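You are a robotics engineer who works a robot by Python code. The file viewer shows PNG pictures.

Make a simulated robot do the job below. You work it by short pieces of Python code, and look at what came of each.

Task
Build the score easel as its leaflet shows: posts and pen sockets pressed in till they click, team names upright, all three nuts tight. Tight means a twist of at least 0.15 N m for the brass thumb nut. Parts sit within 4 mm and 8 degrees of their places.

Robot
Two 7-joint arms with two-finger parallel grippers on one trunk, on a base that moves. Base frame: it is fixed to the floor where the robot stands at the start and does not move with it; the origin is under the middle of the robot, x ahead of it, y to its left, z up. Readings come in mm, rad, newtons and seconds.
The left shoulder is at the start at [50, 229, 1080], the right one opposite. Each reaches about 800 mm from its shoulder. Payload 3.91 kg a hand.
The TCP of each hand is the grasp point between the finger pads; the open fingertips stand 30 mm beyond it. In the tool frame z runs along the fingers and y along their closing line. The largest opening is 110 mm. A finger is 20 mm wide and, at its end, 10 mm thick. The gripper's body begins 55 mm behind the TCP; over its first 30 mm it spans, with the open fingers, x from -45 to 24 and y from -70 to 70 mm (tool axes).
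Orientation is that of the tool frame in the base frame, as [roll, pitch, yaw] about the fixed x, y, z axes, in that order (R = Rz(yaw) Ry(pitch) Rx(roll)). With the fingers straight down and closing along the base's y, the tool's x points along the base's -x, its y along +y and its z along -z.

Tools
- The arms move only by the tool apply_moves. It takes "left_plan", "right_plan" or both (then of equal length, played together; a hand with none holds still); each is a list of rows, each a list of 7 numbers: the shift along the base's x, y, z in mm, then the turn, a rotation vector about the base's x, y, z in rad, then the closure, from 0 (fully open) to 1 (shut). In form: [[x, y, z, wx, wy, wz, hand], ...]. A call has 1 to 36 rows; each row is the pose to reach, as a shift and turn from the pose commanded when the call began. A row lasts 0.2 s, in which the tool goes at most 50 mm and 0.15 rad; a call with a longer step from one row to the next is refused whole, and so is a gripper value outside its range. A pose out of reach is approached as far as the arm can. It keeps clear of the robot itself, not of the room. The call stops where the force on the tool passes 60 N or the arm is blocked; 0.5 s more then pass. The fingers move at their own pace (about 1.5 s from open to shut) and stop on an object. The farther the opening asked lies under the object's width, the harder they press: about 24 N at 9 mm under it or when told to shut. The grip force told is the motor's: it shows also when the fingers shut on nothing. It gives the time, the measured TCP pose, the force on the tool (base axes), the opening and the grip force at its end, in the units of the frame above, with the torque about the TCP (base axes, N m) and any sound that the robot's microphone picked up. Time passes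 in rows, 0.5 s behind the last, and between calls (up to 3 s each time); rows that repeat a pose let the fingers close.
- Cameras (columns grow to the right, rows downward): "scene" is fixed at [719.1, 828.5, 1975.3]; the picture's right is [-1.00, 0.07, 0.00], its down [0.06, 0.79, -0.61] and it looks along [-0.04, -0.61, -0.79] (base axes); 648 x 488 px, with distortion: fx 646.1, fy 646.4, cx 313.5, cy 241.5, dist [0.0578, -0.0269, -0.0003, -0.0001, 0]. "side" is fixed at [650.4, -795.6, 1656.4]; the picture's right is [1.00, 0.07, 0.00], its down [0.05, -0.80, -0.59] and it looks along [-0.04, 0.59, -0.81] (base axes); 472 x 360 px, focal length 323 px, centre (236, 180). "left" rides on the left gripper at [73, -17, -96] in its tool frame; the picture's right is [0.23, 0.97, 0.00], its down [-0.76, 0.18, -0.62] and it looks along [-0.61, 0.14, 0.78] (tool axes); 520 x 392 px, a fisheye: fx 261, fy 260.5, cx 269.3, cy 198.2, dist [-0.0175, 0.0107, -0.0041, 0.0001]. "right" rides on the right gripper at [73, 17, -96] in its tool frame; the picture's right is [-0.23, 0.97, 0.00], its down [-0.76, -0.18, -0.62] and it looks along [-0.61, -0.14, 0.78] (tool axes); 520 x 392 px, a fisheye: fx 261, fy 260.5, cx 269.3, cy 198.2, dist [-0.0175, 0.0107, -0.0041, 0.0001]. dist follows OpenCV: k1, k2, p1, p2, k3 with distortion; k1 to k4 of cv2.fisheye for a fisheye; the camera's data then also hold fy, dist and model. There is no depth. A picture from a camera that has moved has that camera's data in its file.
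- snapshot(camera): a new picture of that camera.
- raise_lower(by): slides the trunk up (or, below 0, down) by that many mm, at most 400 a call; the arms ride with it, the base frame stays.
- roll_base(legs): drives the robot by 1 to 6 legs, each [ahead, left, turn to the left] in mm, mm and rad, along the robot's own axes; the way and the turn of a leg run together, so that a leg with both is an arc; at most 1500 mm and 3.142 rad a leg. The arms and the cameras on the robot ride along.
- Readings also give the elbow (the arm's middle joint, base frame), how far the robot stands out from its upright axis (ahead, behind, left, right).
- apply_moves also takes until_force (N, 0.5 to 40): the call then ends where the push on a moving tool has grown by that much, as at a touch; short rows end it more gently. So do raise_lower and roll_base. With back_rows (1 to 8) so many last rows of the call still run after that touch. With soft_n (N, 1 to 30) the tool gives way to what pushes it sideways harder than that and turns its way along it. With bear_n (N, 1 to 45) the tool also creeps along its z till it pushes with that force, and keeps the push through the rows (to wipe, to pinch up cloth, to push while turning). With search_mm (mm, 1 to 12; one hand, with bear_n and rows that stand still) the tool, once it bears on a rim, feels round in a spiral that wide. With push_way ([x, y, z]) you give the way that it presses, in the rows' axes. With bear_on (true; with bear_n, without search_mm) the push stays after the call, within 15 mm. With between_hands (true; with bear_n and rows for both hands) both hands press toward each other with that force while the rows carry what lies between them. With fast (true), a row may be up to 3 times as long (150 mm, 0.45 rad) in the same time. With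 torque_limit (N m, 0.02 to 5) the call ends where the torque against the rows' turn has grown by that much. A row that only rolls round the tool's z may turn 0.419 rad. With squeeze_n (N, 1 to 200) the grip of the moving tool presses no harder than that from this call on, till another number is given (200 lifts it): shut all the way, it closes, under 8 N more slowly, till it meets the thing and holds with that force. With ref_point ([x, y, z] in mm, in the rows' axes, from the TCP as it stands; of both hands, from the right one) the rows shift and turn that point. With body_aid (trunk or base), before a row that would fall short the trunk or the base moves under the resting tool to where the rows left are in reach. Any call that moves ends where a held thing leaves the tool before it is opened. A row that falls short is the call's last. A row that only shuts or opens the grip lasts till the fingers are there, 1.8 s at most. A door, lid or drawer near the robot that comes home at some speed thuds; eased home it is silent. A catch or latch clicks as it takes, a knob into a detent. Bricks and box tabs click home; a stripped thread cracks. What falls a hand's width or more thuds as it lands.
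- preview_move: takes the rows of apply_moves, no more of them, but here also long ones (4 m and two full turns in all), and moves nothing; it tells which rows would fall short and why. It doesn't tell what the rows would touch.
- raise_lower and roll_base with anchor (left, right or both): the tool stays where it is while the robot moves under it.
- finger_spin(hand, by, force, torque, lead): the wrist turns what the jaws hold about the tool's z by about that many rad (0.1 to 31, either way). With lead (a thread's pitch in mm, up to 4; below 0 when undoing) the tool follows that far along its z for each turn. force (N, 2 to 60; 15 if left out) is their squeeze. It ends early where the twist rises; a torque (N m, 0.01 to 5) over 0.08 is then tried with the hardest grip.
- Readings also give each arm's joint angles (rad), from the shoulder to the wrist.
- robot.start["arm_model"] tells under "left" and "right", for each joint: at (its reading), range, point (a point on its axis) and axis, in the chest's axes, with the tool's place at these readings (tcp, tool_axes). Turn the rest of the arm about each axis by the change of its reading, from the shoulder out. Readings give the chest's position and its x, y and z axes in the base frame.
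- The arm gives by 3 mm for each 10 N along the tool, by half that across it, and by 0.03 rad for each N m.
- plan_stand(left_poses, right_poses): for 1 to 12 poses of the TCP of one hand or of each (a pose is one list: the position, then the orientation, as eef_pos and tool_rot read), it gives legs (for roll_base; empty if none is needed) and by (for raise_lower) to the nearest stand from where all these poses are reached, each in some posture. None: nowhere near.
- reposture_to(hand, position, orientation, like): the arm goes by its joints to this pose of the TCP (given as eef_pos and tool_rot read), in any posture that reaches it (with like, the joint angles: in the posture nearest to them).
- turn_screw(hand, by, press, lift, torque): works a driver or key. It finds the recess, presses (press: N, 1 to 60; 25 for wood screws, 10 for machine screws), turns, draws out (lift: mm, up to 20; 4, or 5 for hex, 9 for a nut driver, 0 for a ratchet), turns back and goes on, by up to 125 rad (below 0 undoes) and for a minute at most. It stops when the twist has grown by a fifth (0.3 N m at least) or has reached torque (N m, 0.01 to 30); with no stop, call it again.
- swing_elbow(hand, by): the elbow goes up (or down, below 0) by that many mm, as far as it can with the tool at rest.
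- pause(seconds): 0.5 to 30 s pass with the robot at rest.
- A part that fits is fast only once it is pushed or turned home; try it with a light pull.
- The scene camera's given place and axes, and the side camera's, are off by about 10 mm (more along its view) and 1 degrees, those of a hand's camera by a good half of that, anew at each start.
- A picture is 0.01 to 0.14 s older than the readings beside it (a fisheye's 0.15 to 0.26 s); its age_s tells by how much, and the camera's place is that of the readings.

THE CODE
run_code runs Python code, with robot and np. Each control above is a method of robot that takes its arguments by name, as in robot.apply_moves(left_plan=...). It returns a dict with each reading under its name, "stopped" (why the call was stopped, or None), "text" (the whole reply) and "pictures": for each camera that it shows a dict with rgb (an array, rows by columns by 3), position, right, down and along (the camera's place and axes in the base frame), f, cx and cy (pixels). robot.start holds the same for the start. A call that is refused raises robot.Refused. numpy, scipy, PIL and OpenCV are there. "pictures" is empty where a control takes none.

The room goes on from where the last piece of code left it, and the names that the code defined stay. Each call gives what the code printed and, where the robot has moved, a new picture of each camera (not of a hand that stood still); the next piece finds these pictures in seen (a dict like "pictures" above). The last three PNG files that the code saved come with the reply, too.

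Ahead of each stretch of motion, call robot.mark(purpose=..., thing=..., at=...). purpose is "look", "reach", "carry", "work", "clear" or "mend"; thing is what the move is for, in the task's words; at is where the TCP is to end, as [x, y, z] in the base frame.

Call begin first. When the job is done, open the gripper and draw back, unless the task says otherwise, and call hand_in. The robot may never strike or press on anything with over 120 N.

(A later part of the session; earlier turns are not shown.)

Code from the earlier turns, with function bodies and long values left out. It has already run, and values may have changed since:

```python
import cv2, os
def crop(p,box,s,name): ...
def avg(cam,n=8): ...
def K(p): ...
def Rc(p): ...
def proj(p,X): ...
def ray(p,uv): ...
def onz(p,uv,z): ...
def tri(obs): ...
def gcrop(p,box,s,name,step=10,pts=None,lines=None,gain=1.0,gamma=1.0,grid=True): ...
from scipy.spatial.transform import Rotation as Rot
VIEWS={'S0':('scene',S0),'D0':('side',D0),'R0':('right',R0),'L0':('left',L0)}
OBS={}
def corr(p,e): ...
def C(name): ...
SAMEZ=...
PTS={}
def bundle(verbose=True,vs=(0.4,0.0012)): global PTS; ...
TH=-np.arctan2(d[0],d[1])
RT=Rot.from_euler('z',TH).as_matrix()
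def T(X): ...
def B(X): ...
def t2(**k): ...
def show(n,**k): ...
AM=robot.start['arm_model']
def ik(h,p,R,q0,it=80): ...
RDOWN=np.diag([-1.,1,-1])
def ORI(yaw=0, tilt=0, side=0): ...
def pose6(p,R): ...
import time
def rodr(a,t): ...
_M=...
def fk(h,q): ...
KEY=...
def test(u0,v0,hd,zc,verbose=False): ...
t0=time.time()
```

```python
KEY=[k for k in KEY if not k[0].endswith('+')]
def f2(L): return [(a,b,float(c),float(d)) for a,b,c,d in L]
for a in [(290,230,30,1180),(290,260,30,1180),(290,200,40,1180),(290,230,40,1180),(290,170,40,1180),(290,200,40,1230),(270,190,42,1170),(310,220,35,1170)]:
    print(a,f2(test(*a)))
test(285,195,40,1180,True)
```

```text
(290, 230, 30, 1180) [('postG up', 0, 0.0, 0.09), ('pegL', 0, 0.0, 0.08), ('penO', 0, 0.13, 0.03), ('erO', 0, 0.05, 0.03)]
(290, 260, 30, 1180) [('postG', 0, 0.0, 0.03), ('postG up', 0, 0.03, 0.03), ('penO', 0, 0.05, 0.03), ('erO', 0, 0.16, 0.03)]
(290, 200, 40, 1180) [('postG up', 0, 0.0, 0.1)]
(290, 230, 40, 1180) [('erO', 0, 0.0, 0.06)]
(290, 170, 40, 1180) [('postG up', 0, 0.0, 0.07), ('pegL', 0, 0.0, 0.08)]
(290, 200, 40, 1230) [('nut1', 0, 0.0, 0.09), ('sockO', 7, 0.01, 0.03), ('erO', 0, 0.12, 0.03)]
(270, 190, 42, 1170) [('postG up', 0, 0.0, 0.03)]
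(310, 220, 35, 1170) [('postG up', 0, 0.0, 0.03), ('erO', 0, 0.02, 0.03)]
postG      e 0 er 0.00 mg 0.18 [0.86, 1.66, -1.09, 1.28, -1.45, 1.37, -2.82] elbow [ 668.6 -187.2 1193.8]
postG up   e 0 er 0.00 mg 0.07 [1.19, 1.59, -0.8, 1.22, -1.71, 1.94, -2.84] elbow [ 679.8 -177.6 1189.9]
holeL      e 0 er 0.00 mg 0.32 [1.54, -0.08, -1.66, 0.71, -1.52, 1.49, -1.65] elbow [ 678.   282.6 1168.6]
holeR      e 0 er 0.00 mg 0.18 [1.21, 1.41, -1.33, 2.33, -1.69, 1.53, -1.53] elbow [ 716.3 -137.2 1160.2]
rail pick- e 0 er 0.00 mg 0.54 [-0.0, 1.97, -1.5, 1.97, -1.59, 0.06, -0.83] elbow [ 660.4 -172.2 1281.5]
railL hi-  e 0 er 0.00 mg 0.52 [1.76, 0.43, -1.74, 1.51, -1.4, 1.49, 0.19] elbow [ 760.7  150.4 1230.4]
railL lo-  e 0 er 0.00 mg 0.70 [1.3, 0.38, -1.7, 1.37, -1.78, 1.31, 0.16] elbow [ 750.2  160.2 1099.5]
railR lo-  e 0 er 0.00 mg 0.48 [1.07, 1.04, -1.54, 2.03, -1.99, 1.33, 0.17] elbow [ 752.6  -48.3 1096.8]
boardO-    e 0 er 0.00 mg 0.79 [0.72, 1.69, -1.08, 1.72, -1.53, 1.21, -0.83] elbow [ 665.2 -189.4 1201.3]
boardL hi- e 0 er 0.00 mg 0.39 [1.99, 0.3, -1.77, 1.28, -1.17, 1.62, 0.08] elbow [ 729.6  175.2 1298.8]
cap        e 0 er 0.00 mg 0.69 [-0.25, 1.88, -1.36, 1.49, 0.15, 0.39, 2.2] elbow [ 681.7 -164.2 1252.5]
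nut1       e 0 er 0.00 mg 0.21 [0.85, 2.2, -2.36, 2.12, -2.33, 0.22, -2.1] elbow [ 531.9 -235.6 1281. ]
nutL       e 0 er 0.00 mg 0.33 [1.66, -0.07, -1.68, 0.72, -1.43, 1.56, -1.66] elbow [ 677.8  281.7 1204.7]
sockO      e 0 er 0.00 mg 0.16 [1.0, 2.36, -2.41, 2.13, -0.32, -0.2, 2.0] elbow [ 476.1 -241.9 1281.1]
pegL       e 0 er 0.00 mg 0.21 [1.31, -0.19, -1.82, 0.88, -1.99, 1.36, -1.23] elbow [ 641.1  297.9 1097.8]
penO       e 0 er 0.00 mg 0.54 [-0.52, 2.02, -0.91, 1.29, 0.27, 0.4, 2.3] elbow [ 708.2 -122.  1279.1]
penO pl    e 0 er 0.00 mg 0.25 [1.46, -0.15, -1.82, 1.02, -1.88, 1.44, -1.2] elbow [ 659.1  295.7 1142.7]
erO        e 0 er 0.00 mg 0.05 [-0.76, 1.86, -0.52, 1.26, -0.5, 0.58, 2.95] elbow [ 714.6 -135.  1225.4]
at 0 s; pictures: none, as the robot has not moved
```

```python
ST={}
def upd(r,pr=True):
    global ST
    ST=r
    if pr: print('t',r['t'],'stopped',r['stopped'],'| R',T(r['right_eef_pos']),'F',T(r['right_ft_force']),'open',r['right_opening'],'grip',r['right_gripper_force'])
    return r
tgt=B([288,197,0]); th=TH+np.radians(39)
A=np.array([[np.sin(th)/th,-(1-np.cos(th))/th],[(1-np.cos(th))/th,np.sin(th)/th]])
al=np.linalg.solve(A,tgt[:2]); print(al,th)
robot.mark(purpose='reach',thing='orange post',at=list(map(float,B([954,-42,948]))))
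r=upd(robot.raise_lower(by=100))
r=upd(robot.roll_base(legs=[[float(al[0]),float(al[1]),float(th)]]))
print(r['text'])
```

```text
[349.3  30.1] 0.33345392821204006
t 1.8 stopped None | R [ 344.9  -72.6 1224.9] F [ 0.1  0.4 -0.1] open 110.1 grip 0.1
t 8.6 stopped stopped in leg 1: the robot was blocked (the scanner: something stands in the base's way); the commanded pose is now the measured one | R [ 612.2  204.4 1225.3] F [-0.  -0.2 -0.3] open 110.1 grip 0.0
t: 8.6
left_eef_pos: [713.8, 325.0, 1176.8]
left_tool_rot: [-3.141, 0.001, -2.844]
left_ft_force: [0.0, 0.8, -0.2]
left_torque: [0.0, 0.0, 0.03]
left_opening: 109.8
left_gripper_force: 0.1
left_joint angles: [1.904, 0.51, -1.447, 1.529, -1.281, 1.862, -2.061]
left_elbow: [499.9, 511.5, 1277.0]
right_eef_pos: [645.2, -16.1, 1225.3]
right_tool_rot: [-3.14, 0.001, -2.843]
right_ft_force: [-0.1, -0.2, -0.3]
right_torque: [-0.01, 0.01, 0.0]
right_opening: 110.1
right_gripper_force: 0.0
right_joint angles: [1.991, 0.841, -1.175, 2.07, -0.929, 2.009, -1.705]
right_elbow: [674.1, -284.5, 1280.6]
trunk travel left (down, up): [-401.0, 102.0]
robot x, y, heading: [306.3, 72.7, 0.299]
stands out: [511.0, 295.0, 428.0, 515.0]
chest position: [304.0, 73.0, 1180.4]
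chest axes: [[0.9559, 0.2939, 0.0], [-0.2939, 0.9559, 0.0], [0.0, 0.0, 1.0]]
stops so far: 1
stopped in leg 1: the robot was blocked (the scanner: something stands in the base's way); the commanded pose is now the measured one
at 9 s; pictures: scene, right, left, side
```

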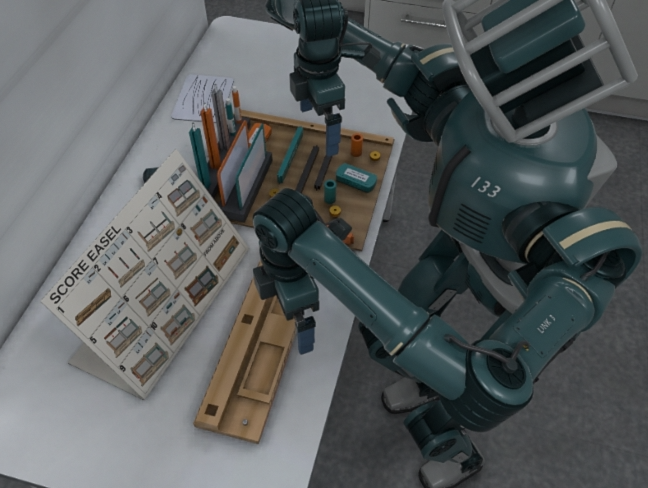

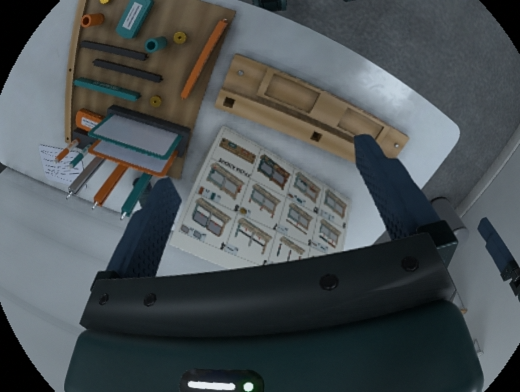

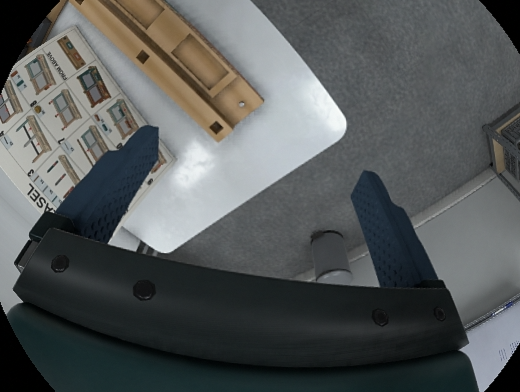

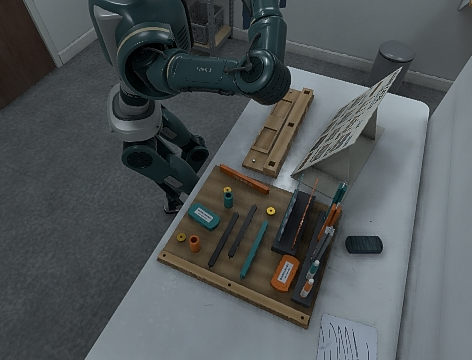

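```python
print(T([306.3,72.7,0]),np.degrees(0.299-TH))
def view(name,cam,n=6):
    VIEWS[name]=(cam,avg(cam,n)); return C(name)
R1=view('R1','right'); L1=view('L1','left')
allp=np.array(list(PTS.values()))
gcrop(R1,(50,0,260,230),6,'a.png',gamma=.75,pts=allp)
gcrop(R1,(165,40,420,270),5.5,'b.png',gamma=.75,pts=allp)
gcrop(L1,(0,0,280,200),5,'c.png',gamma=.75,pts=allp)
def Rcur(h='right'): return Rot.from_euler('xyz',ST[h+'_tool_rot']).as_matrix()
def rowsto(ws,h='right',g=0):
    p0=np.array(ST[h+'_eef_pos']);R0_=Rcur(h)
    return [list(map(float,np.r_[B(p)-p0,Rot.from_matrix(R@R0_.T).as_rotvec(),g])) for p,R in ws]
for yaw in (0,-90):
    ws=[((800,60,1150),ORI(yaw/2)),((954,-42,1040),ORI(yaw)),((954,-42,948),ORI(yaw)),((954,-42,1110),ORI(yaw)),((780,100,1110),ORI(yaw)),((723,371,1020),ORI(yaw)),((723,579,1000),ORI(yaw)),((723,579,955),ORI(yaw))]
    print(yaw,robot.preview_move(right_plan=rowsto(ws))['text'])
    ws=[((800,60,1150),ORI(yaw/2)),((954,-113,1040),ORI(yaw)),((954,-113,948),ORI(yaw)),((954,-113,1110),ORI(yaw)),((780,100,1110),ORI(yaw)),((723,163,1020),ORI(yaw)),((723,163,955),ORI(yaw))]
    print(yaw,robot.preview_move(right_plan=rowsto(ws))['text'])
```

```text
[263.3 172.6   0. ] 37.02593532580338
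0 right hand would fall short: row 7, 8 (row 7: the arm is stretched; short by 20.0 mm and 0.0 rad; no clear posture reaches the last pose from here; it does with the base 100.0 mm ahead and 0.0 to the left; it does with the tool turned by [0.489, -0.175, 0.0] rad about the base axes; with body_aid the robot looks for a place from which the rows are in reach)
0 every row is in reach
-90 right hand would fall short: row 7, 8 (row 7: the arm is stretched; short by 20.0 mm and 0.0 rad; no clear posture reaches the last pose from here; it does with the base 100.0 mm ahead and 0.0 to the left; it does with the tool turned by [0.489, -0.175, 0.0] rad about the base axes; with body_aid the robot looks for a place from which the rows are in reach)
-90 every row is in reach
at 9 s; pictures: scene, side, a.png, b.png, c.png
```

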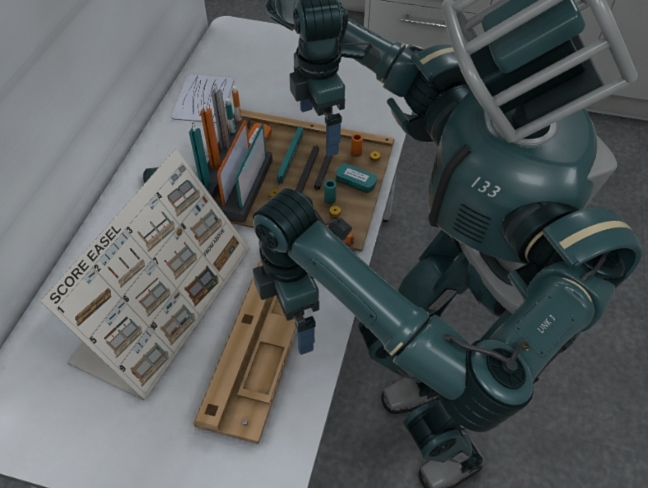

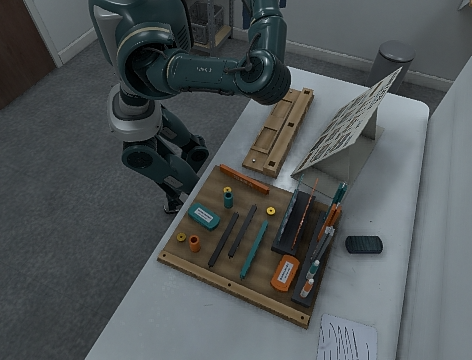

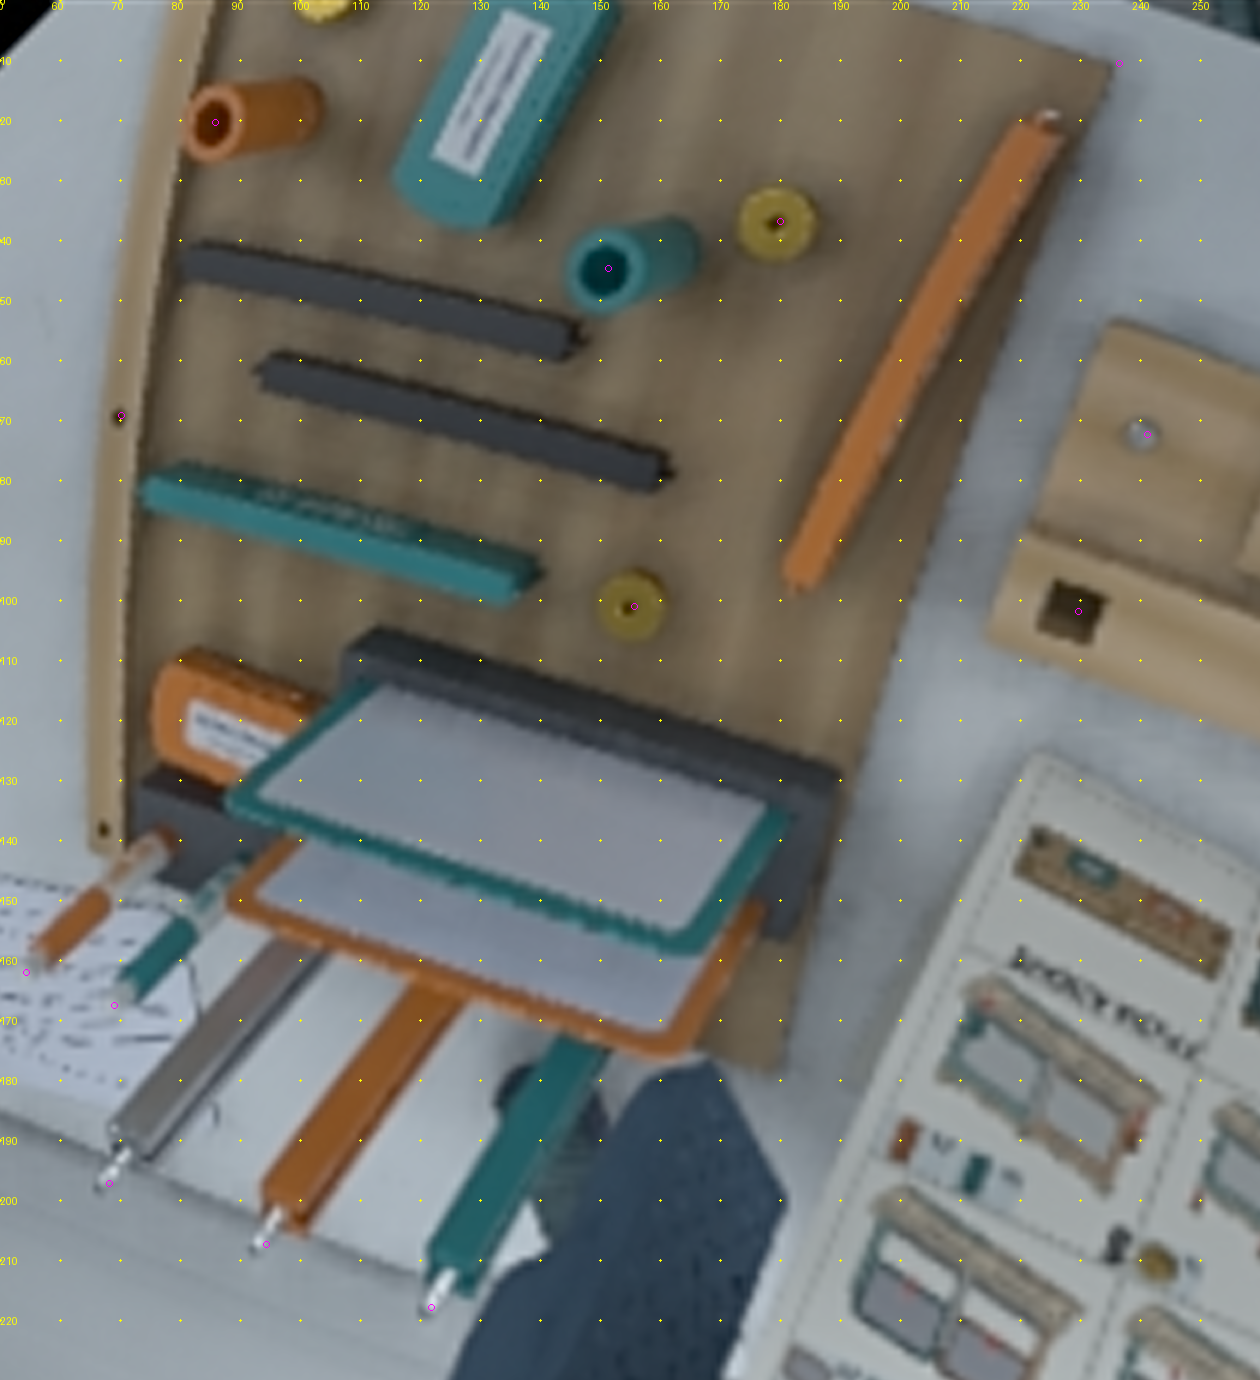

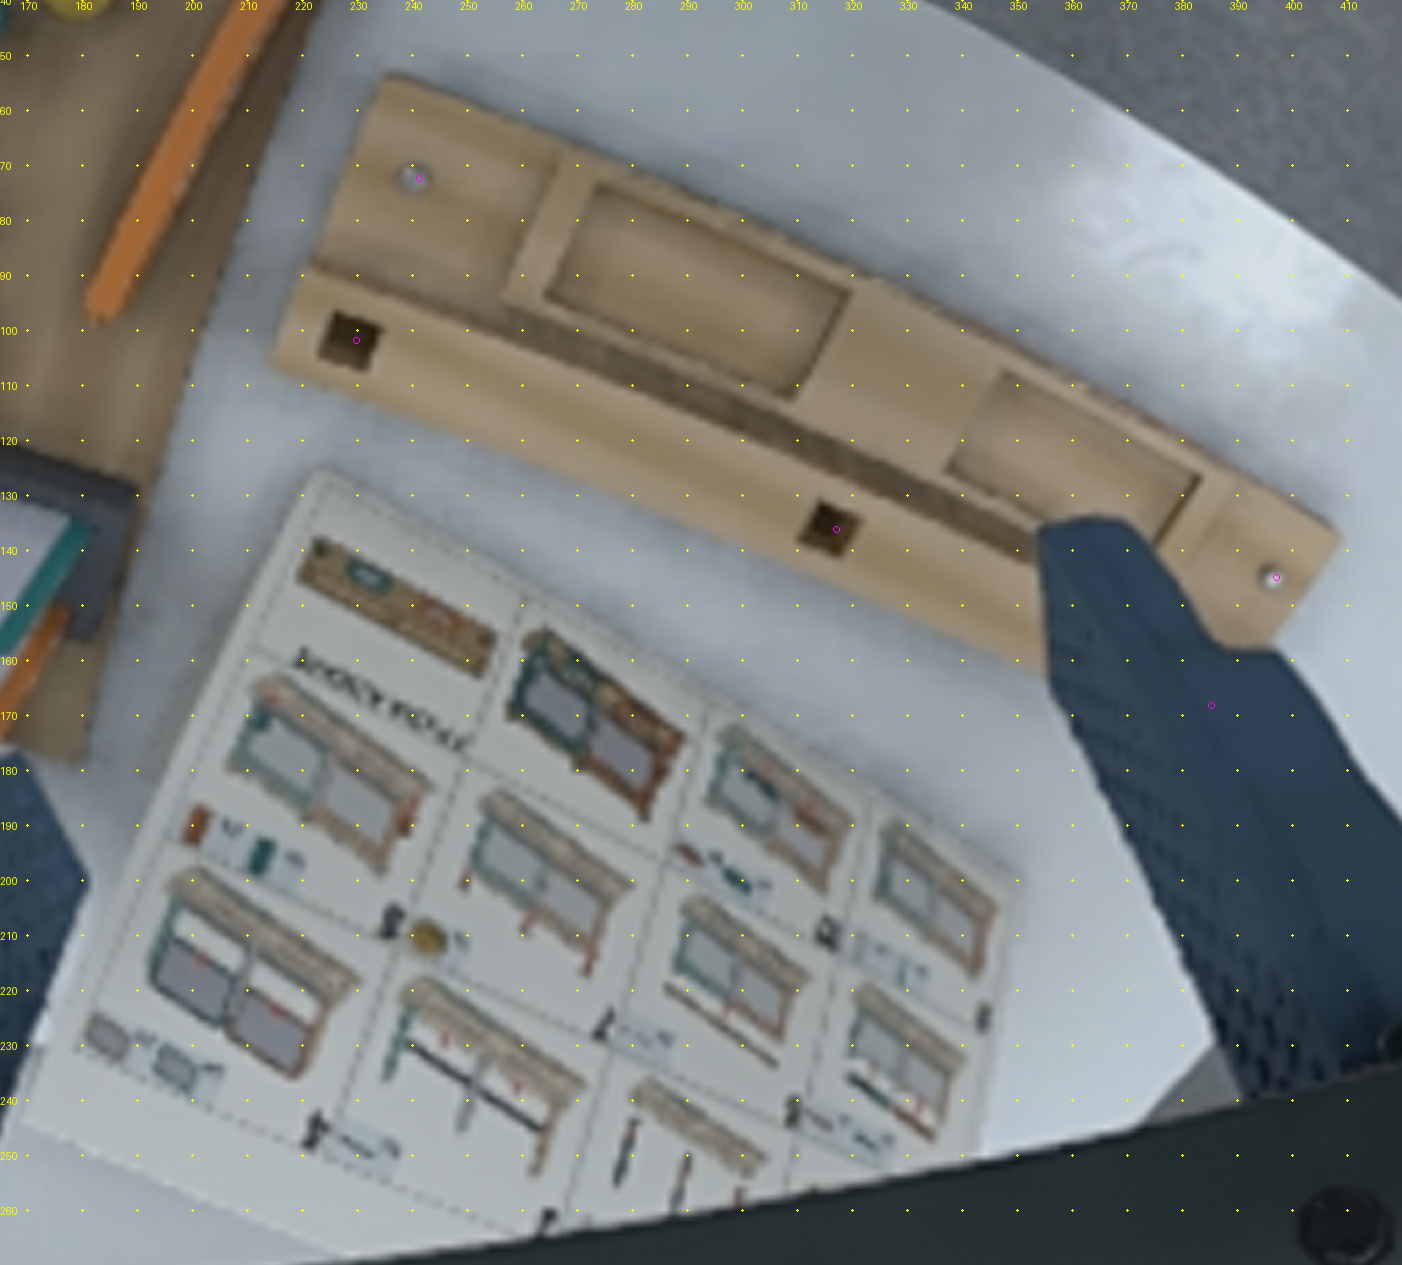

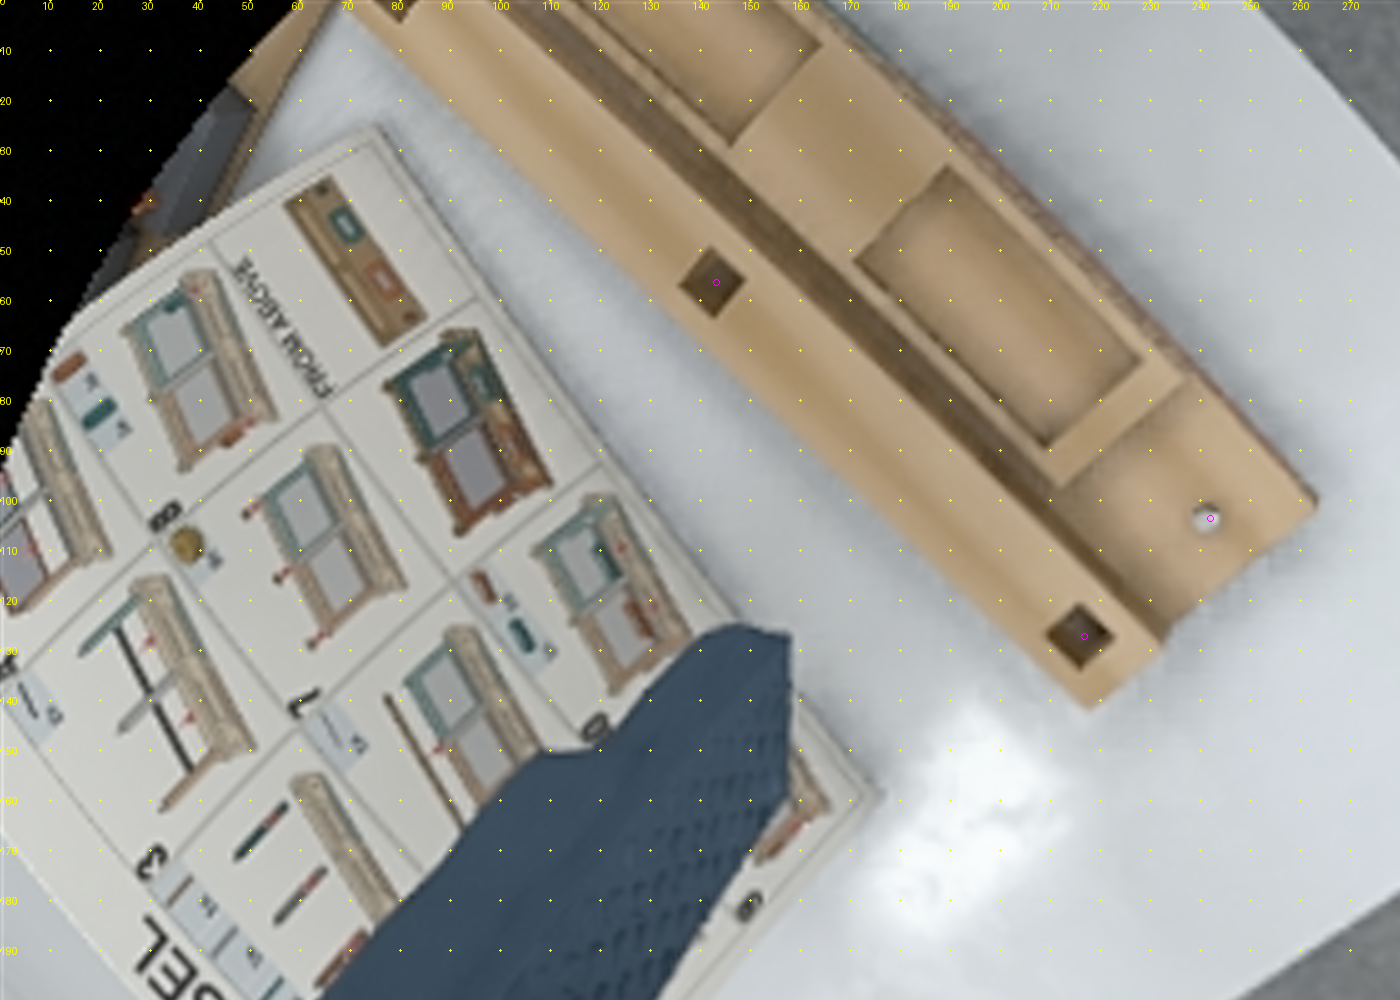

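```python
OBS['R1']=dict(sockO=(85.3,20.5),sockT=(150.7,45),nut2=(179.3,37.2),nut3=(154.8,101.2),cap2=(69.8,69.3),cap3=(67.2,138.2),trayc=(235.7,11),holeR=(228.7,102),pegR=(240.2,72.7),studT=(121.2,218.3),studO=(93.3,207.8),studG=(67.3,197.7),holeM=(315.5,136.2),pegL=(396.5,145.3))
OBS['L1']=dict(holeM=(142.4,56.6),holeL=(216,127.2),pegL=(241.4,104))
OBS['D0']['cap3']=(302,317.2); SAMEZ[2].append('cap3')
bundle()
for n,x in PTS.items(): print(n,T(x))
for a in [(258,225,37,1180),(258,245,37,1180),(255,215,43,1180),(255,235,43,1180),(255,205,48,1180)]:
    print(a,f2(test(*a)))
test(256,225,42,1180,True)
```

```text
scene [ 4.7 -1.3  7.3] [0.01, -0.19, 0.54] sd [4.2 4.8 3.7]
side [ 5.3  4.7 -3.7] [-0.28, 0.32, -0.3] sd [5.  4.3 4.2]
right [ 2.6 -0.1 -6.6] [-0.14, -0.2, 0.9] sd [2.7 2.8 3.4]
left [-0.1  2.2  6.5] [0.08, -0.04, -0.23] sd [2.6 2.8 3.3]
cap1 [ 428.7 -440.3  770.7] [3.6 3.6 3.8]
cap2 [ 623.6 -511.7  770.7] [3.9 3.9 3.8]
cap3 [ 819.2 -583.6  770.7] [4.4 4.2 3.8]
holeL [879.  297.5 794.1] [3.1 2.8 3.7]
holeM [807.8 101.6 794. ] [3.1 2.8 3.7]
holeR [736.1 -93.4 794.1] [3.3 3.1 3.7]
nut1 [ 468.7 -380.6  775.3] [3.5 3.5 3.7]
nut2 [ 591.5 -201.   775.3] [3.3 3.1 3.7]
nut3 [ 735.4 -269.9  775.3] [3.6 3.4 3.7]
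pegL [816.7 320.4 778. ] [3.  2.7 3.8]
pegR [674.1 -71.3 778. ] [3.2 3.  3.8]
penO [ 821.3 -530.5  899.3] [4.1 4.  3.7]
penT [ 837.9 -483.6  899.3] [4.1 3.9 3.7]
sockO [ 514.7 -406.6  817.1] [3.5 3.5 3.7]
sockT [ 599.2 -248.9  817.1] [3.3 3.2 3.7]
studG [ 858.7 -431.9  985.2] [3.9 3.8 3.5]
studO [ 882.2 -365.   985.3] [3.8 3.7 3.5]
studT [ 906.1 -301.7  985.3] [3.8 3.6 3.5]
trayc [539.3 -86.3 755.8] [3.  2.9 3.8]
S0 rms 0.17 []
D0 rms 0.16 []
R0 rms 0.11 []
L0 rms 0.13 []
R1 rms 0.12 []
L1 rms 0.07 []
cap1 [ 553.  -268.1  770.7]
cap2 [ 760.5 -269.   770.7]
cap3 [ 968.9 -270.   770.7]
holeL [725.3 578.9 794.1]
holeM [725.  370.5 794. ]
holeR [723.9 162.7 794.1]
nut1 [ 570.2 -198.4  775.3]
nut2 [624.6  12.2 775.3]
nut3 [783.4  -3.6 775.3]
pegL [658.9 579.2 778. ]
pegR [658.1 162.4 778. ]
penO [ 952.8 -219.4  899.3]
penT [ 952.5 -169.6  899.3]
sockO [ 622.4 -207.2  817.1]
sockT [648.2 -30.1 817.1]
studG [ 954.4 -113.9  985.2]
studO [953.7 -43.  985.3]
studT [954.7  24.7 985.3]
trayc [536.5 102.4 755.8]
(258, 225, 37, 1180) [('postG', 0, 0.0, 0.04), ('postG up', 0, 0.03, 0.03), ('erO', 0, 0.16, 0.03)]
(258, 245, 37, 1180) [('postG', 0, 0.06, 0.03), ('postG up', 0, 0.1, 0.03), ('erO', 0, 0.09, 0.03)]
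(255, 215, 43, 1180) [('postG', 0, 0.0, 0.03), ('erO', 0, 0.05, 0.03)]
(255, 235, 43, 1180) [('postG', 0, 0.0, 0.09), ('erO', 0, 0.0, 0.06)]
(255, 205, 48, 1180) [('nut1', 0, 0.0, 0.09), ('sockO', 0, 0.0, 0.07)]
postG      e 0 er 0.02 mg 0.03 [0.87, 1.63, -1.1, 1.05, -1.42, 1.39, -2.97] elbow [ 658.8 -138.3 1186.6]
postG up   e 0 er 0.00 mg 0.13 [-0.39, 2.31, -0.79, 0.97, -0.22, 1.29, 2.87] elbow [ 671.9  -30.  1357.9]
holeL      e 0 er 0.00 mg 0.53 [1.56, 0.13, -1.69, 0.92, -1.51, 1.47, -1.62] elbow [ 689.5  281.6 1173.8]
holeR      e 0 er 0.00 mg 0.22 [1.0, 1.58, -1.14, 2.29, -1.66, 1.46, -1.69] elbow [ 666.9 -130.5 1178.7]
rail pick- e 0 er 0.00 mg 0.60 [0.37, 1.97, -1.79, 1.81, -0.9, 0.21, -1.6] elbow [ 612.9 -157.  1272.9]
railL hi-  e 0 er 0.00 mg 0.50 [1.75, 0.59, -1.73, 1.59, -1.42, 1.51, 0.15] elbow [ 747.7  148.8 1225.5]
railL lo-  e 0 er 0.00 mg 0.70 [1.29, 0.54, -1.67, 1.45, -1.79, 1.3, 0.12] elbow [ 738.1  159.6 1100.4]
railR lo-  e 0 er 0.00 mg 0.48 [0.97, 1.19, -1.44, 2.03, -1.97, 1.29, 0.04] elbow [ 716.8  -46.5 1107.8]
boardO-    e 0 er 0.00 mg 0.83 [0.64, 1.74, -1.07, 1.58, -1.43, 1.16, -0.99] elbow [ 643.7 -149.4 1212.6]
boardL hi- e 0 er 0.00 mg 0.38 [2.0, 0.46, -1.78, 1.38, -1.19, 1.63, 0.06] elbow [ 721.3  175.4 1295.4]
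cap        e 0 er 0.00 mg 0.77 [-0.12, 1.8, -1.51, 1.27, 0.12, 0.53, 2.22] elbow [ 656.9 -134.6 1230. ]
nut1       e 0 er 0.00 mg 0.29 [0.63, 2.09, -2.28, 1.98, -2.08, -0.0, -2.22] elbow [ 562.6 -180.  1285. ]
nutL       e 0 er 0.00 mg 0.47 [1.68, 0.13, -1.71, 0.92, -1.41, 1.54, -1.62] elbow [ 688.5  280.4 1211. ]
sockO      e 0 er 0.00 mg 0.18 [1.03, 2.37, -2.38, 1.98, -0.11, -0.06, 1.83] elbow [ 456.  -206.7 1276.8]
pegL       e 0 er 0.00 mg 0.40 [1.35, -0.0, -1.85, 1.1, -1.99, 1.35, -1.17] elbow [ 657.1  304.3 1106.5]
penO       e 0 er 0.00 mg 0.54 [-0.4, 1.86, -0.92, 1.02, -0.01, 0.55, 2.46] elbow [ 677.6 -109.3 1243.2]
penO pl    e 0 er 0.00 mg 0.44 [1.5, 0.04, -1.84, 1.22, -1.87, 1.42, -1.15] elbow [ 670.7  301.4 1152.2]
erO        e 0 er 0.05 mg 0.03 [0.04, 1.61, -0.99, 1.01, -0.89, 0.84, 2.97] elbow [ 662.3 -135.  1176.7]
at 9 s; pictures: none, as the robot has not moved
```

```python
def leg_to(u,v,hd):
    x,y,h=ST['robot x, y, heading']; d=Rot.from_euler('z',-h).apply(B([u,v,0])-[x,y,0])[:2]; th=TH+np.radians(hd)-h
    A=np.array([[np.sin(th)/th,-(1-np.cos(th))/th],[(1-np.cos(th))/th,np.sin(th)/th]]) if abs(th)>1e-4 else np.eye(2)
    return list(map(float,np.r_[np.linalg.solve(A,d),th]))
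r=upd(robot.roll_base(legs=[leg_to(255,224,42)]))
x,y,h=r['robot x, y, heading']; print(T([x,y,0]),np.degrees(h-TH)); print(T(r['left_eef_pos']))
for yaw in (0,-90):
    ws=[((800,60,1150),ORI(yaw/2)),((954,-42,1040),ORI(yaw)),((954,-42,948),ORI(yaw)),((954,-42,1110),ORI(yaw)),((780,100,1110),ORI(yaw)),((723,371,1020),ORI(yaw)),((723,579,1000),ORI(yaw)),((723,579,955),ORI(yaw))]
    print(yaw,robot.preview_move(right_plan=rowsto(ws))['text'])
    ws=[((800,60,1150),ORI(yaw/2)),((954,-113,1040),ORI(yaw)),((954,-113,948),ORI(yaw)),((954,-113,1110),ORI(yaw)),((780,100,1110),ORI(yaw)),((723,163,1020),ORI(yaw)),((723,163,955),ORI(yaw))]
    print(yaw,robot.preview_move(right_plan=rowsto(ws))['text'])
R2=view('R2','right'); L2=view('L2','left')
```

```text
t 9.9 stopped None | R [ 599.2  284.6 1225.2] F [-0.  -0.9 -0.7] open 110.1 grip 0.0
[253.9 221.7   0. ] 41.72418924587614
[ 518.9  623.4 1176.6]
0 right hand would fall short: row 1, 2, 3, 4 (row 1: joint 1, 6 at its end (1 is at the shoulder); short by 96.0 mm and 0.227 rad; another posture of the arm reaches the last pose; with body_aid the robot looks for a place from which the rows are in reach)
0 right hand would fall short: row 1, 2, 3, 4, 5 (row 1: joint 1, 6 at its end (1 is at the shoulder); short by 96.0 mm and 0.227 rad; another posture of the arm reaches the last pose; with body_aid the robot looks for a place from which the rows are in reach)
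-90 right hand would fall short: row 1, 2, 3, 4 (row 1: joint 1, 6 at its end (1 is at the shoulder); short by 99.0 mm and 0.489 rad; another posture of the arm reaches the last pose; with body_aid the robot looks for a place from which the rows are in reach)
-90 right hand would fall short: row 1, 2, 3, 4, 5 (row 1: joint 1, 6 at its end (1 is at the shoulder); short by 99.0 mm and 0.489 rad; another posture of the arm reaches the last pose; with body_aid the robot looks for a place from which the rows are in reach)
at 10 s; pictures: scene, right, left, side
```

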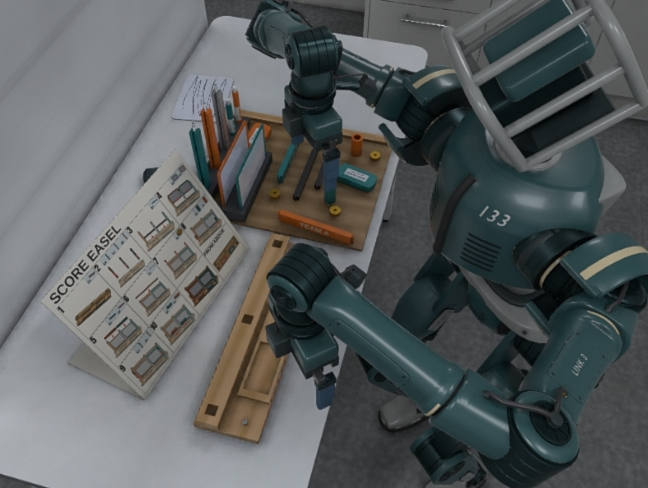

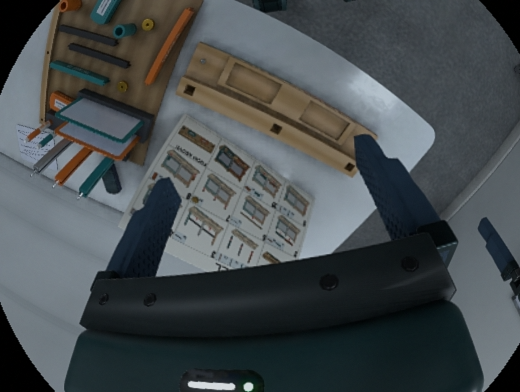

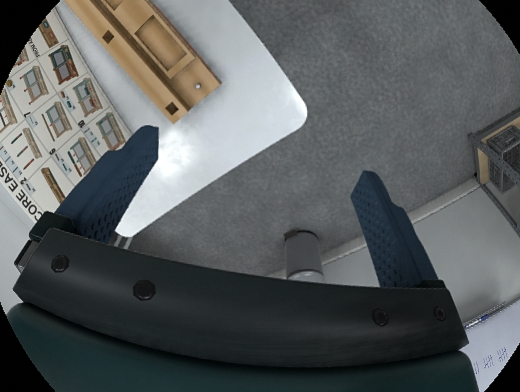

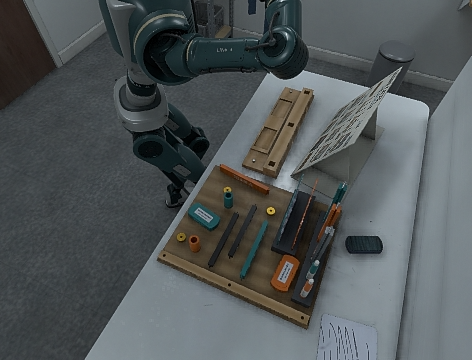

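```python
def pv(ws,h='right'):
    t=robot.preview_move(**{h+'_plan':rowsto(ws,h)})['text']; return t[:170]
for yaw in (0,-90):
  for v in (-42,-113,25):
    for mid in [(700,220,1080),(780,230,1070)]:
        ws=[(mid,ORI(42+(yaw-42)*.4)),((880,30,1045),ORI(42+(yaw-42)*.85)),((954,v,1030),ORI(yaw)),((954,v,948),ORI(yaw)),((954,v,1110),ORI(yaw)),((780,100,1110),ORI(yaw)),((723,371,1020),ORI(yaw)),((723,579,1000),ORI(yaw)),((723,579,955),ORI(yaw))]
        print(yaw,v,mid,pv(ws))
print(ST['right_joint angles'])
```

```text
0 -42 (700, 220, 1080) every row is in reach
0 -42 (780, 230, 1070) every row is in reach
0 -113 (700, 220, 1080) every row is in reach
0 -113 (780, 230, 1070) every row is in reach
0 25 (700, 220, 1080) every row is in reach
0 25 (780, 230, 1070) every row is in reach
-90 -42 (700, 220, 1080) every row is in reach
-90 -42 (780, 230, 1070) every row is in reach
-90 -113 (700, 220, 1080) every row is in reach
-90 -113 (780, 230, 1070) every row is in reach
-90 25 (700, 220, 1080) every row is in reach
-90 25 (780, 230, 1070) every row is in reach
[1.991, 0.841, -1.175, 2.07, -0.929, 2.009, -1.705]
at 10 s; pictures: scene, side
```

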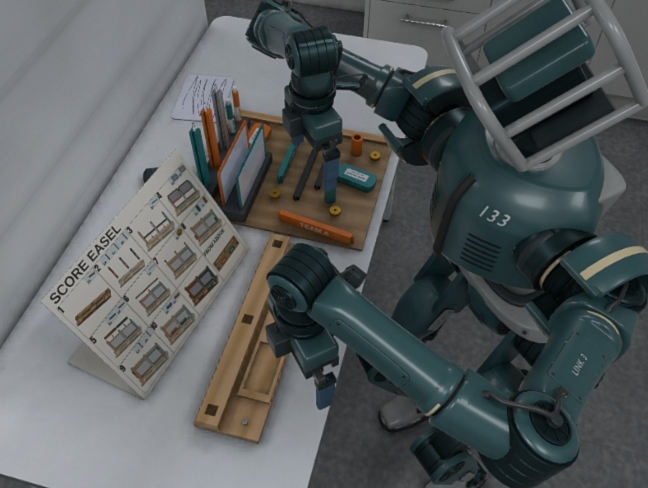

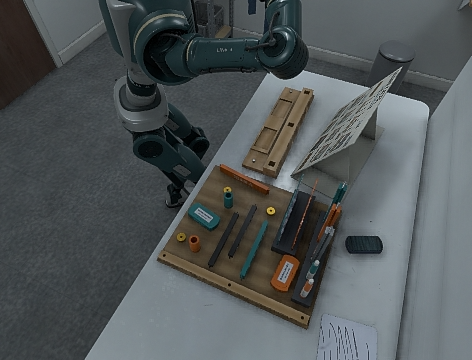

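```python
from scipy.interpolate import PchipInterpolator
def cur(h='right'):
    M=RT.T@Rcur(h)@RDOWN.T
    y,t,s=Rot.from_matrix(M).as_euler('ZYX',degrees=True)
    return np.r_[T(ST[h+'_eef_pos']),y,-t,s]
GR={'right':0.,'left':0.}
def gof(op): return float(np.clip(1-op/110.,0,1))
def mkpath(ws,h='right',g=None,speed=42,wsp=7.5,n=None,ease=True,gfrac=(0,0.7)):
    c=cur(h); W=[c]+[np.r_[w,np.zeros(6-len(w))] for w in ws]; W=np.array(W,float)
    W[0,3]+=360*np.round((W[1,3]-W[0,3])/360)
    seg=np.maximum(np.linalg.norm(np.diff(W[:,:3],axis=0),axis=1)/speed,np.linalg.norm(np.diff(W[:,3:],axis=0),axis=1)/wsp)+1e-6
    s=np.r_[0,np.cumsum(seg)]; ss=np.linspace(0,s[-1],600)
    D=PchipInterpolator(s,W)(ss)
    ds=np.maximum(np.linalg.norm(np.diff(D[:,:3],axis=0),axis=1)/speed,np.linalg.norm(np.diff(D[:,3:],axis=0),axis=1)/wsp)+1e-9
    L=np.r_[0,np.cumsum(ds)]
    if n is None: n=max(1,int(np.ceil(L[-1]+(1.8 if ease else 0))))
    w=np.ones(n)
    if ease and n>=3:
        w[0]=.55; w[-1]=.3
        if n>=5: w[-2]=.7; w[1]=.9
    f=np.cumsum(w)/w.sum()
    Q=np.stack([np.interp(f*L[-1],L,D[:,i]) for i in range(6)],1)
    g0=GR[h]; g1=g0 if g is None else g
    p0=np.array(ST[h+'_eef_pos']);R0_=Rcur(h); rows=[]
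    for i,q in enumerate(Q):
        a=np.clip(((i+1)/n-gfrac[0])/(gfrac[1]-gfrac[0]),0,1)
        rows.append(list(map(float,np.r_[B(q[:3])-p0,Rot.from_matrix(ORI(*q[3:])@R0_.T).as_rotvec(),g0+(g1-g0)*a])))
    return rows
LOG=[]
def extra(r):
    keep=[l for l in r['text'].split('\n') if not l.startswith(('t:','left_','right_','trunk','robot x','stands','chest','stops so'))]
    if keep: print('   >>',' | '.join(keep))
def run(right=None,left=None,check=True,**k):
    a={}
    if right is not None: a['right_plan']=right
    if left is not None: a['left_plan']=left
    if check:
        t=robot.preview_move(**a)['text']
        if 'short' in t or 'every row' not in t: raise RuntimeError(t)
    r=robot.apply_moves(**a,**k); LOG.append(r)
    if right is not None: GR['right']=right[-1][6]
    if left is not None: GR['left']=left[-1][6]
    upd(r,False); np.set_printoptions(precision=2)
    print('t',r['t'],'| R',cur(),'F',T(r['right_ft_force']),'M',T(r['right_torque']),'open',r['right_opening'],'grip',r['right_gripper_force']); extra(r)
    return r
def go(ws,g=None,h='right',speed=42,gfrac=(0,.7),**k):
    return run(**{h:mkpath(ws,h,g,speed=speed,gfrac=gfrac)},**k)
def mark(purpose,thing,at): robot.mark(purpose=purpose,thing=thing,at=list(map(float,B(at[:3]))))
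print(cur(),cur('left'))
wr=[(720,210,1085,-10),(870,40,1045,-65),(954,-43,1032,-90)]
wl=[(497,627,945,-45,60)]
n=max(len(mkpath(wr)),len(mkpath(wl,'left'))); print(n)
mark('reach','orange post',(954,-43,948))
r=run(mkpath(wr,g=gof(56),n=n),mkpath(wl,'left',n=n))
print(cur('left'),r['right_joint angles'],r['left_joint angles'],r['chest position'])
R3=view('R3','right'); L3=view('L3','left')
```

```text
[ 599.2  284.6 1225.2   41.9   -0.     0. ] [ 518.9  623.4 1176.6   42.     0.1   -0. ]
20
Traceback (most recent call last):
  File "code16", line 55, in <module>
    r=run(mkpath(wr,g=gof(56),n=n),mkpath(wl,'left',n=n))
  File "code16", line 40, in run
    if 'short' in t or 'every row' not in t: raise RuntimeError(t)
                                             ^^^^^^^^^^^^^^^^^^^^^
RuntimeError: left hand would fall short: row 13, 14, 15, 16, 17, 18, 19, 20 (row 13: joint 7 at its end (1 is at the shoulder); short by 6.0 mm and 0.052 rad; another posture of the arm reaches the last pose; with body_aid the robot looks for a place from which the rows are in reach)
at 10 s; pictures: scene, side
```

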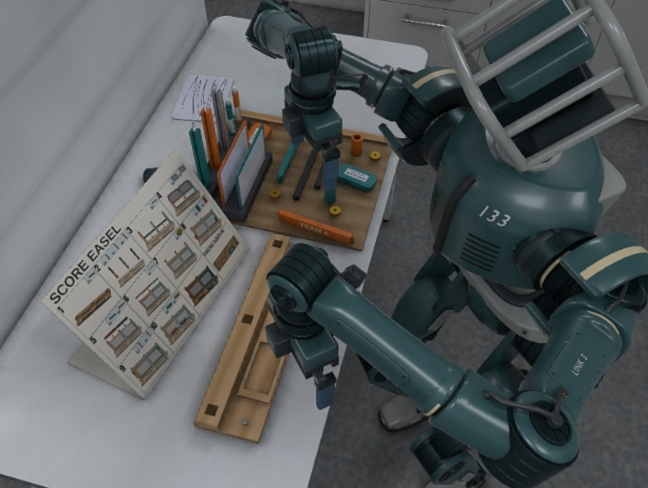

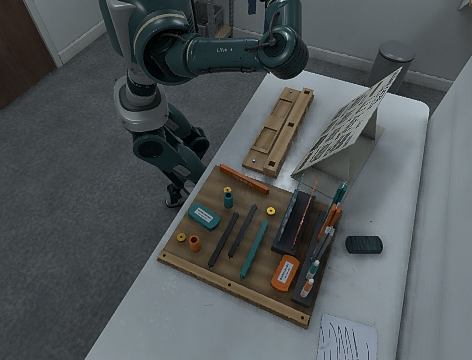

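```python
mask=np.zeros((392,520),np.uint8)
cv2.fillPoly(mask,[np.int32([(0,250),(30,215),(105,148),(140,120),(162,124),(162,160),(112,240),(250,270),(372,280),(350,195),(358,167),(380,168),(415,215),(450,285),(520,300),(520,392),(0,392)])],1)
yy,xx=np.mgrid[:392,:520]; mask[np.hypot(xx-269,yy-198)>275]=1
mask[:6]=1; mask[:,:6]=1; mask[:,-6:]=1
DT=cv2.distanceTransform(1-mask,cv2.DIST_L2,5)
Rl=Rcur('left'); pl=np.array(ST['left_eef_pos']); Lc=C('L2')
camL_t=Rl.T@(Lc['position']-pl); camL_R=Rc(Lc)@Rl
def lcam(p,R):
    q=dict(Lc); q['position']=p+R@camL_t; q['right'],q['down'],q['along']=camL_R@R.T; return q
tp=B([(724,v,z) for v in (163,267,371,475,579) for z in (794,900,1000,1040)]+[(658,163,778),(658,579,778)])
x,y,h=ST['robot x, y, heading']; Rb=Rot.from_euler('z',h).as_matrix(); cb=np.array(ST['chest position'])
rng=np.random.default_rng(0); c=[]
for i in range(60000):
    w=np.r_[rng.uniform([400,600,860],[520,800,1100]),rng.uniform([-40,-20,-80],[170,85,80])]
    p=B(w[:3]);R=ORI(*w[3:]); 
    if R[:,2]@B([0.6,-0.6,-0.2])<0.3: continue
    q=lcam(p,R); uv=proj(q,tp)
    if (uv<0).any() or (uv[:,0]>519).any() or (uv[:,1]>391).any(): continue
    m=DT[uv[:,1].astype(int),uv[:,0].astype(int)].min()
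    if m<3: continue
    c.append((np.linalg.norm(q['position']-B([724,371,900]))+60*np.linalg.norm(Rot.from_matrix(R@Rl.T).as_rotvec()),m,w,T(q['position'])))
c.sort(key=lambda a:a[0]); print(len(c)); k=0
for sc,m,w,cp in c[:60]:
    t=robot.preview_move(left_plan=mkpath([w],'left'))['text']
    if 'every' in t:
        q,e,er,mg,pts=ik('left',Rb.T@(B(w[:3])-cb),Rb.T@ORI(*w[3:]),ST['left_joint angles'])
        print(round(sc),round(m),w,cp,len(mkpath([w],'left')),np.round(q,2).tolist(),T(Rb@pts[3]+cb)); k+=1
    if k>8: break
```

```text
570
562 5 [ 460.9  616.8 1014.2   37.1   -7.8  -74.9] [ 361.4  647.2 1061.5] 12 [0.41, 0.67, -0.25, 1.76, -1.12, 1.47, -2.57] [ 98.8 646.8 963.7]
567 4 [ 494.5  648.7 1058.9   24.4   -8.1  -61.5] [ 411.3  691.2 1124.7] 11 [1.01, 0.73, -0.76, 1.45, -0.98, 1.64, -2.66] [ 163.4  714.8 1064.4]
568 9 [ 486.2  646.1 1084.6   28.4    1.5  -53.7] [ 395.1  670.4 1149.2] 10 [1.04, 0.83, -0.75, 1.64, -1.08, 1.54, -2.62] [ 138.9  722.5 1082.1]
572 7 [ 499.9  667.7 1051.4   18.1   13.7  -55.8] [ 402.9  706.4 1097.7] 11 [0.91, 0.66, -0.55, 1.47, -1.21, 1.69, -2.97] [ 170.7  702.5 1039.4]
593 13 [ 475.8  641.5 1091.4   22.9  -14.4  -63.3] [ 399.6  690.5 1160.9] 11 [1.08, 0.79, -0.83, 1.48, -0.83, 1.67, -2.55] [ 154.5  722.9 1084.8]
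605 6 [437.2 662.6 946.2  27.    3.1 -79.8] [336.7 709.3 973.7] 13 [0.41, 0.46, -0.06, 1.38, -1.23, 1.88, -2.97] [142.5 616.5 933.9]
610 5 [427.2 665.6 997.5  30.4  14.3 -69.5] [ 320.8  696.3 1025.8] 12 [0.38, 0.6, -0.03, 1.66, -1.25, 1.73, -2.97] [107.4 633.6 949.9]
at 10 s; pictures: scene, side
```

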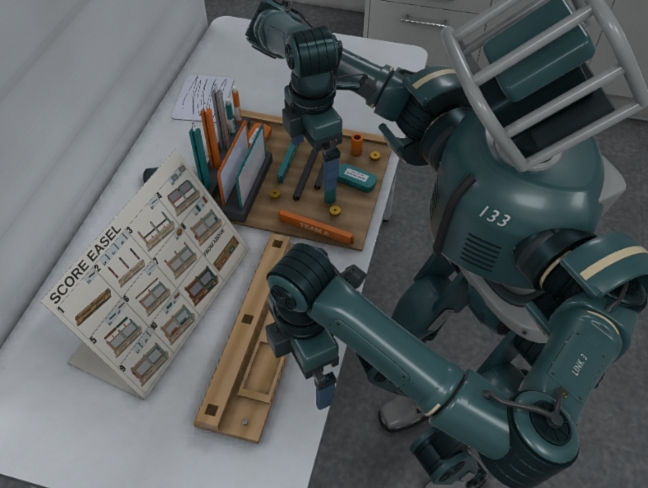

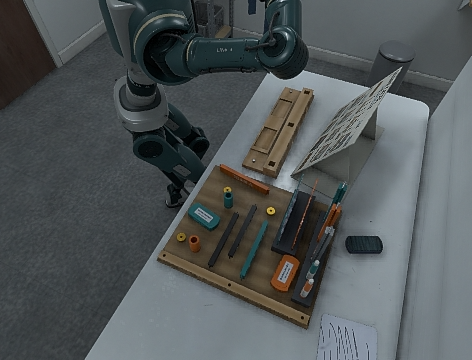

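```python
wl=[(460,617,1010,37,-8,-75)]
n=max(len(mkpath(wr)),len(mkpath(wl,'left'))); print(n)
mark('reach','orange post',(954,-43,948))
r=run(mkpath(wr,g=gof(56),n=n),mkpath(wl,'left',n=n))
print(cur('left'),r['right_joint angles'],r['left_joint angles'],r['chest position'])
R3=view('R3','right'); L3=view('L3','left')
allp=np.array(list(PTS.values()))
gcrop(R3,(130,0,400,280),5,'a.png',gamma=.75,pts=allp)
gcrop(L3,(100,0,450,280),4,'b.png',gamma=.75,pts=allp)
```

```text
20
t 14.5 | R [ 954.49  -42.11 1034.    -89.86   -0.      0.09] F [-0.54  0.02 -1.1 ] M [ 0.02 -0.06  0.  ] open 56.2 grip 0.1
   >> left joints allow a turn about the tool's z of: [0.349, -6.283] | right joints allow a turn about the tool's z of: [4.189, -1.745]
[ 460.84  616.72 1009.6    37.06   -7.79  -75.15] [1.634, 1.552, -1.484, 1.18, -1.628, 1.707, -1.218] [0.967, 1.082, -1.18, 1.744, -0.532, 1.063, -2.976] [313.9, 123.8, 1179.4]
at 14 s; pictures: scene, right, left, side, a.png, b.png
```

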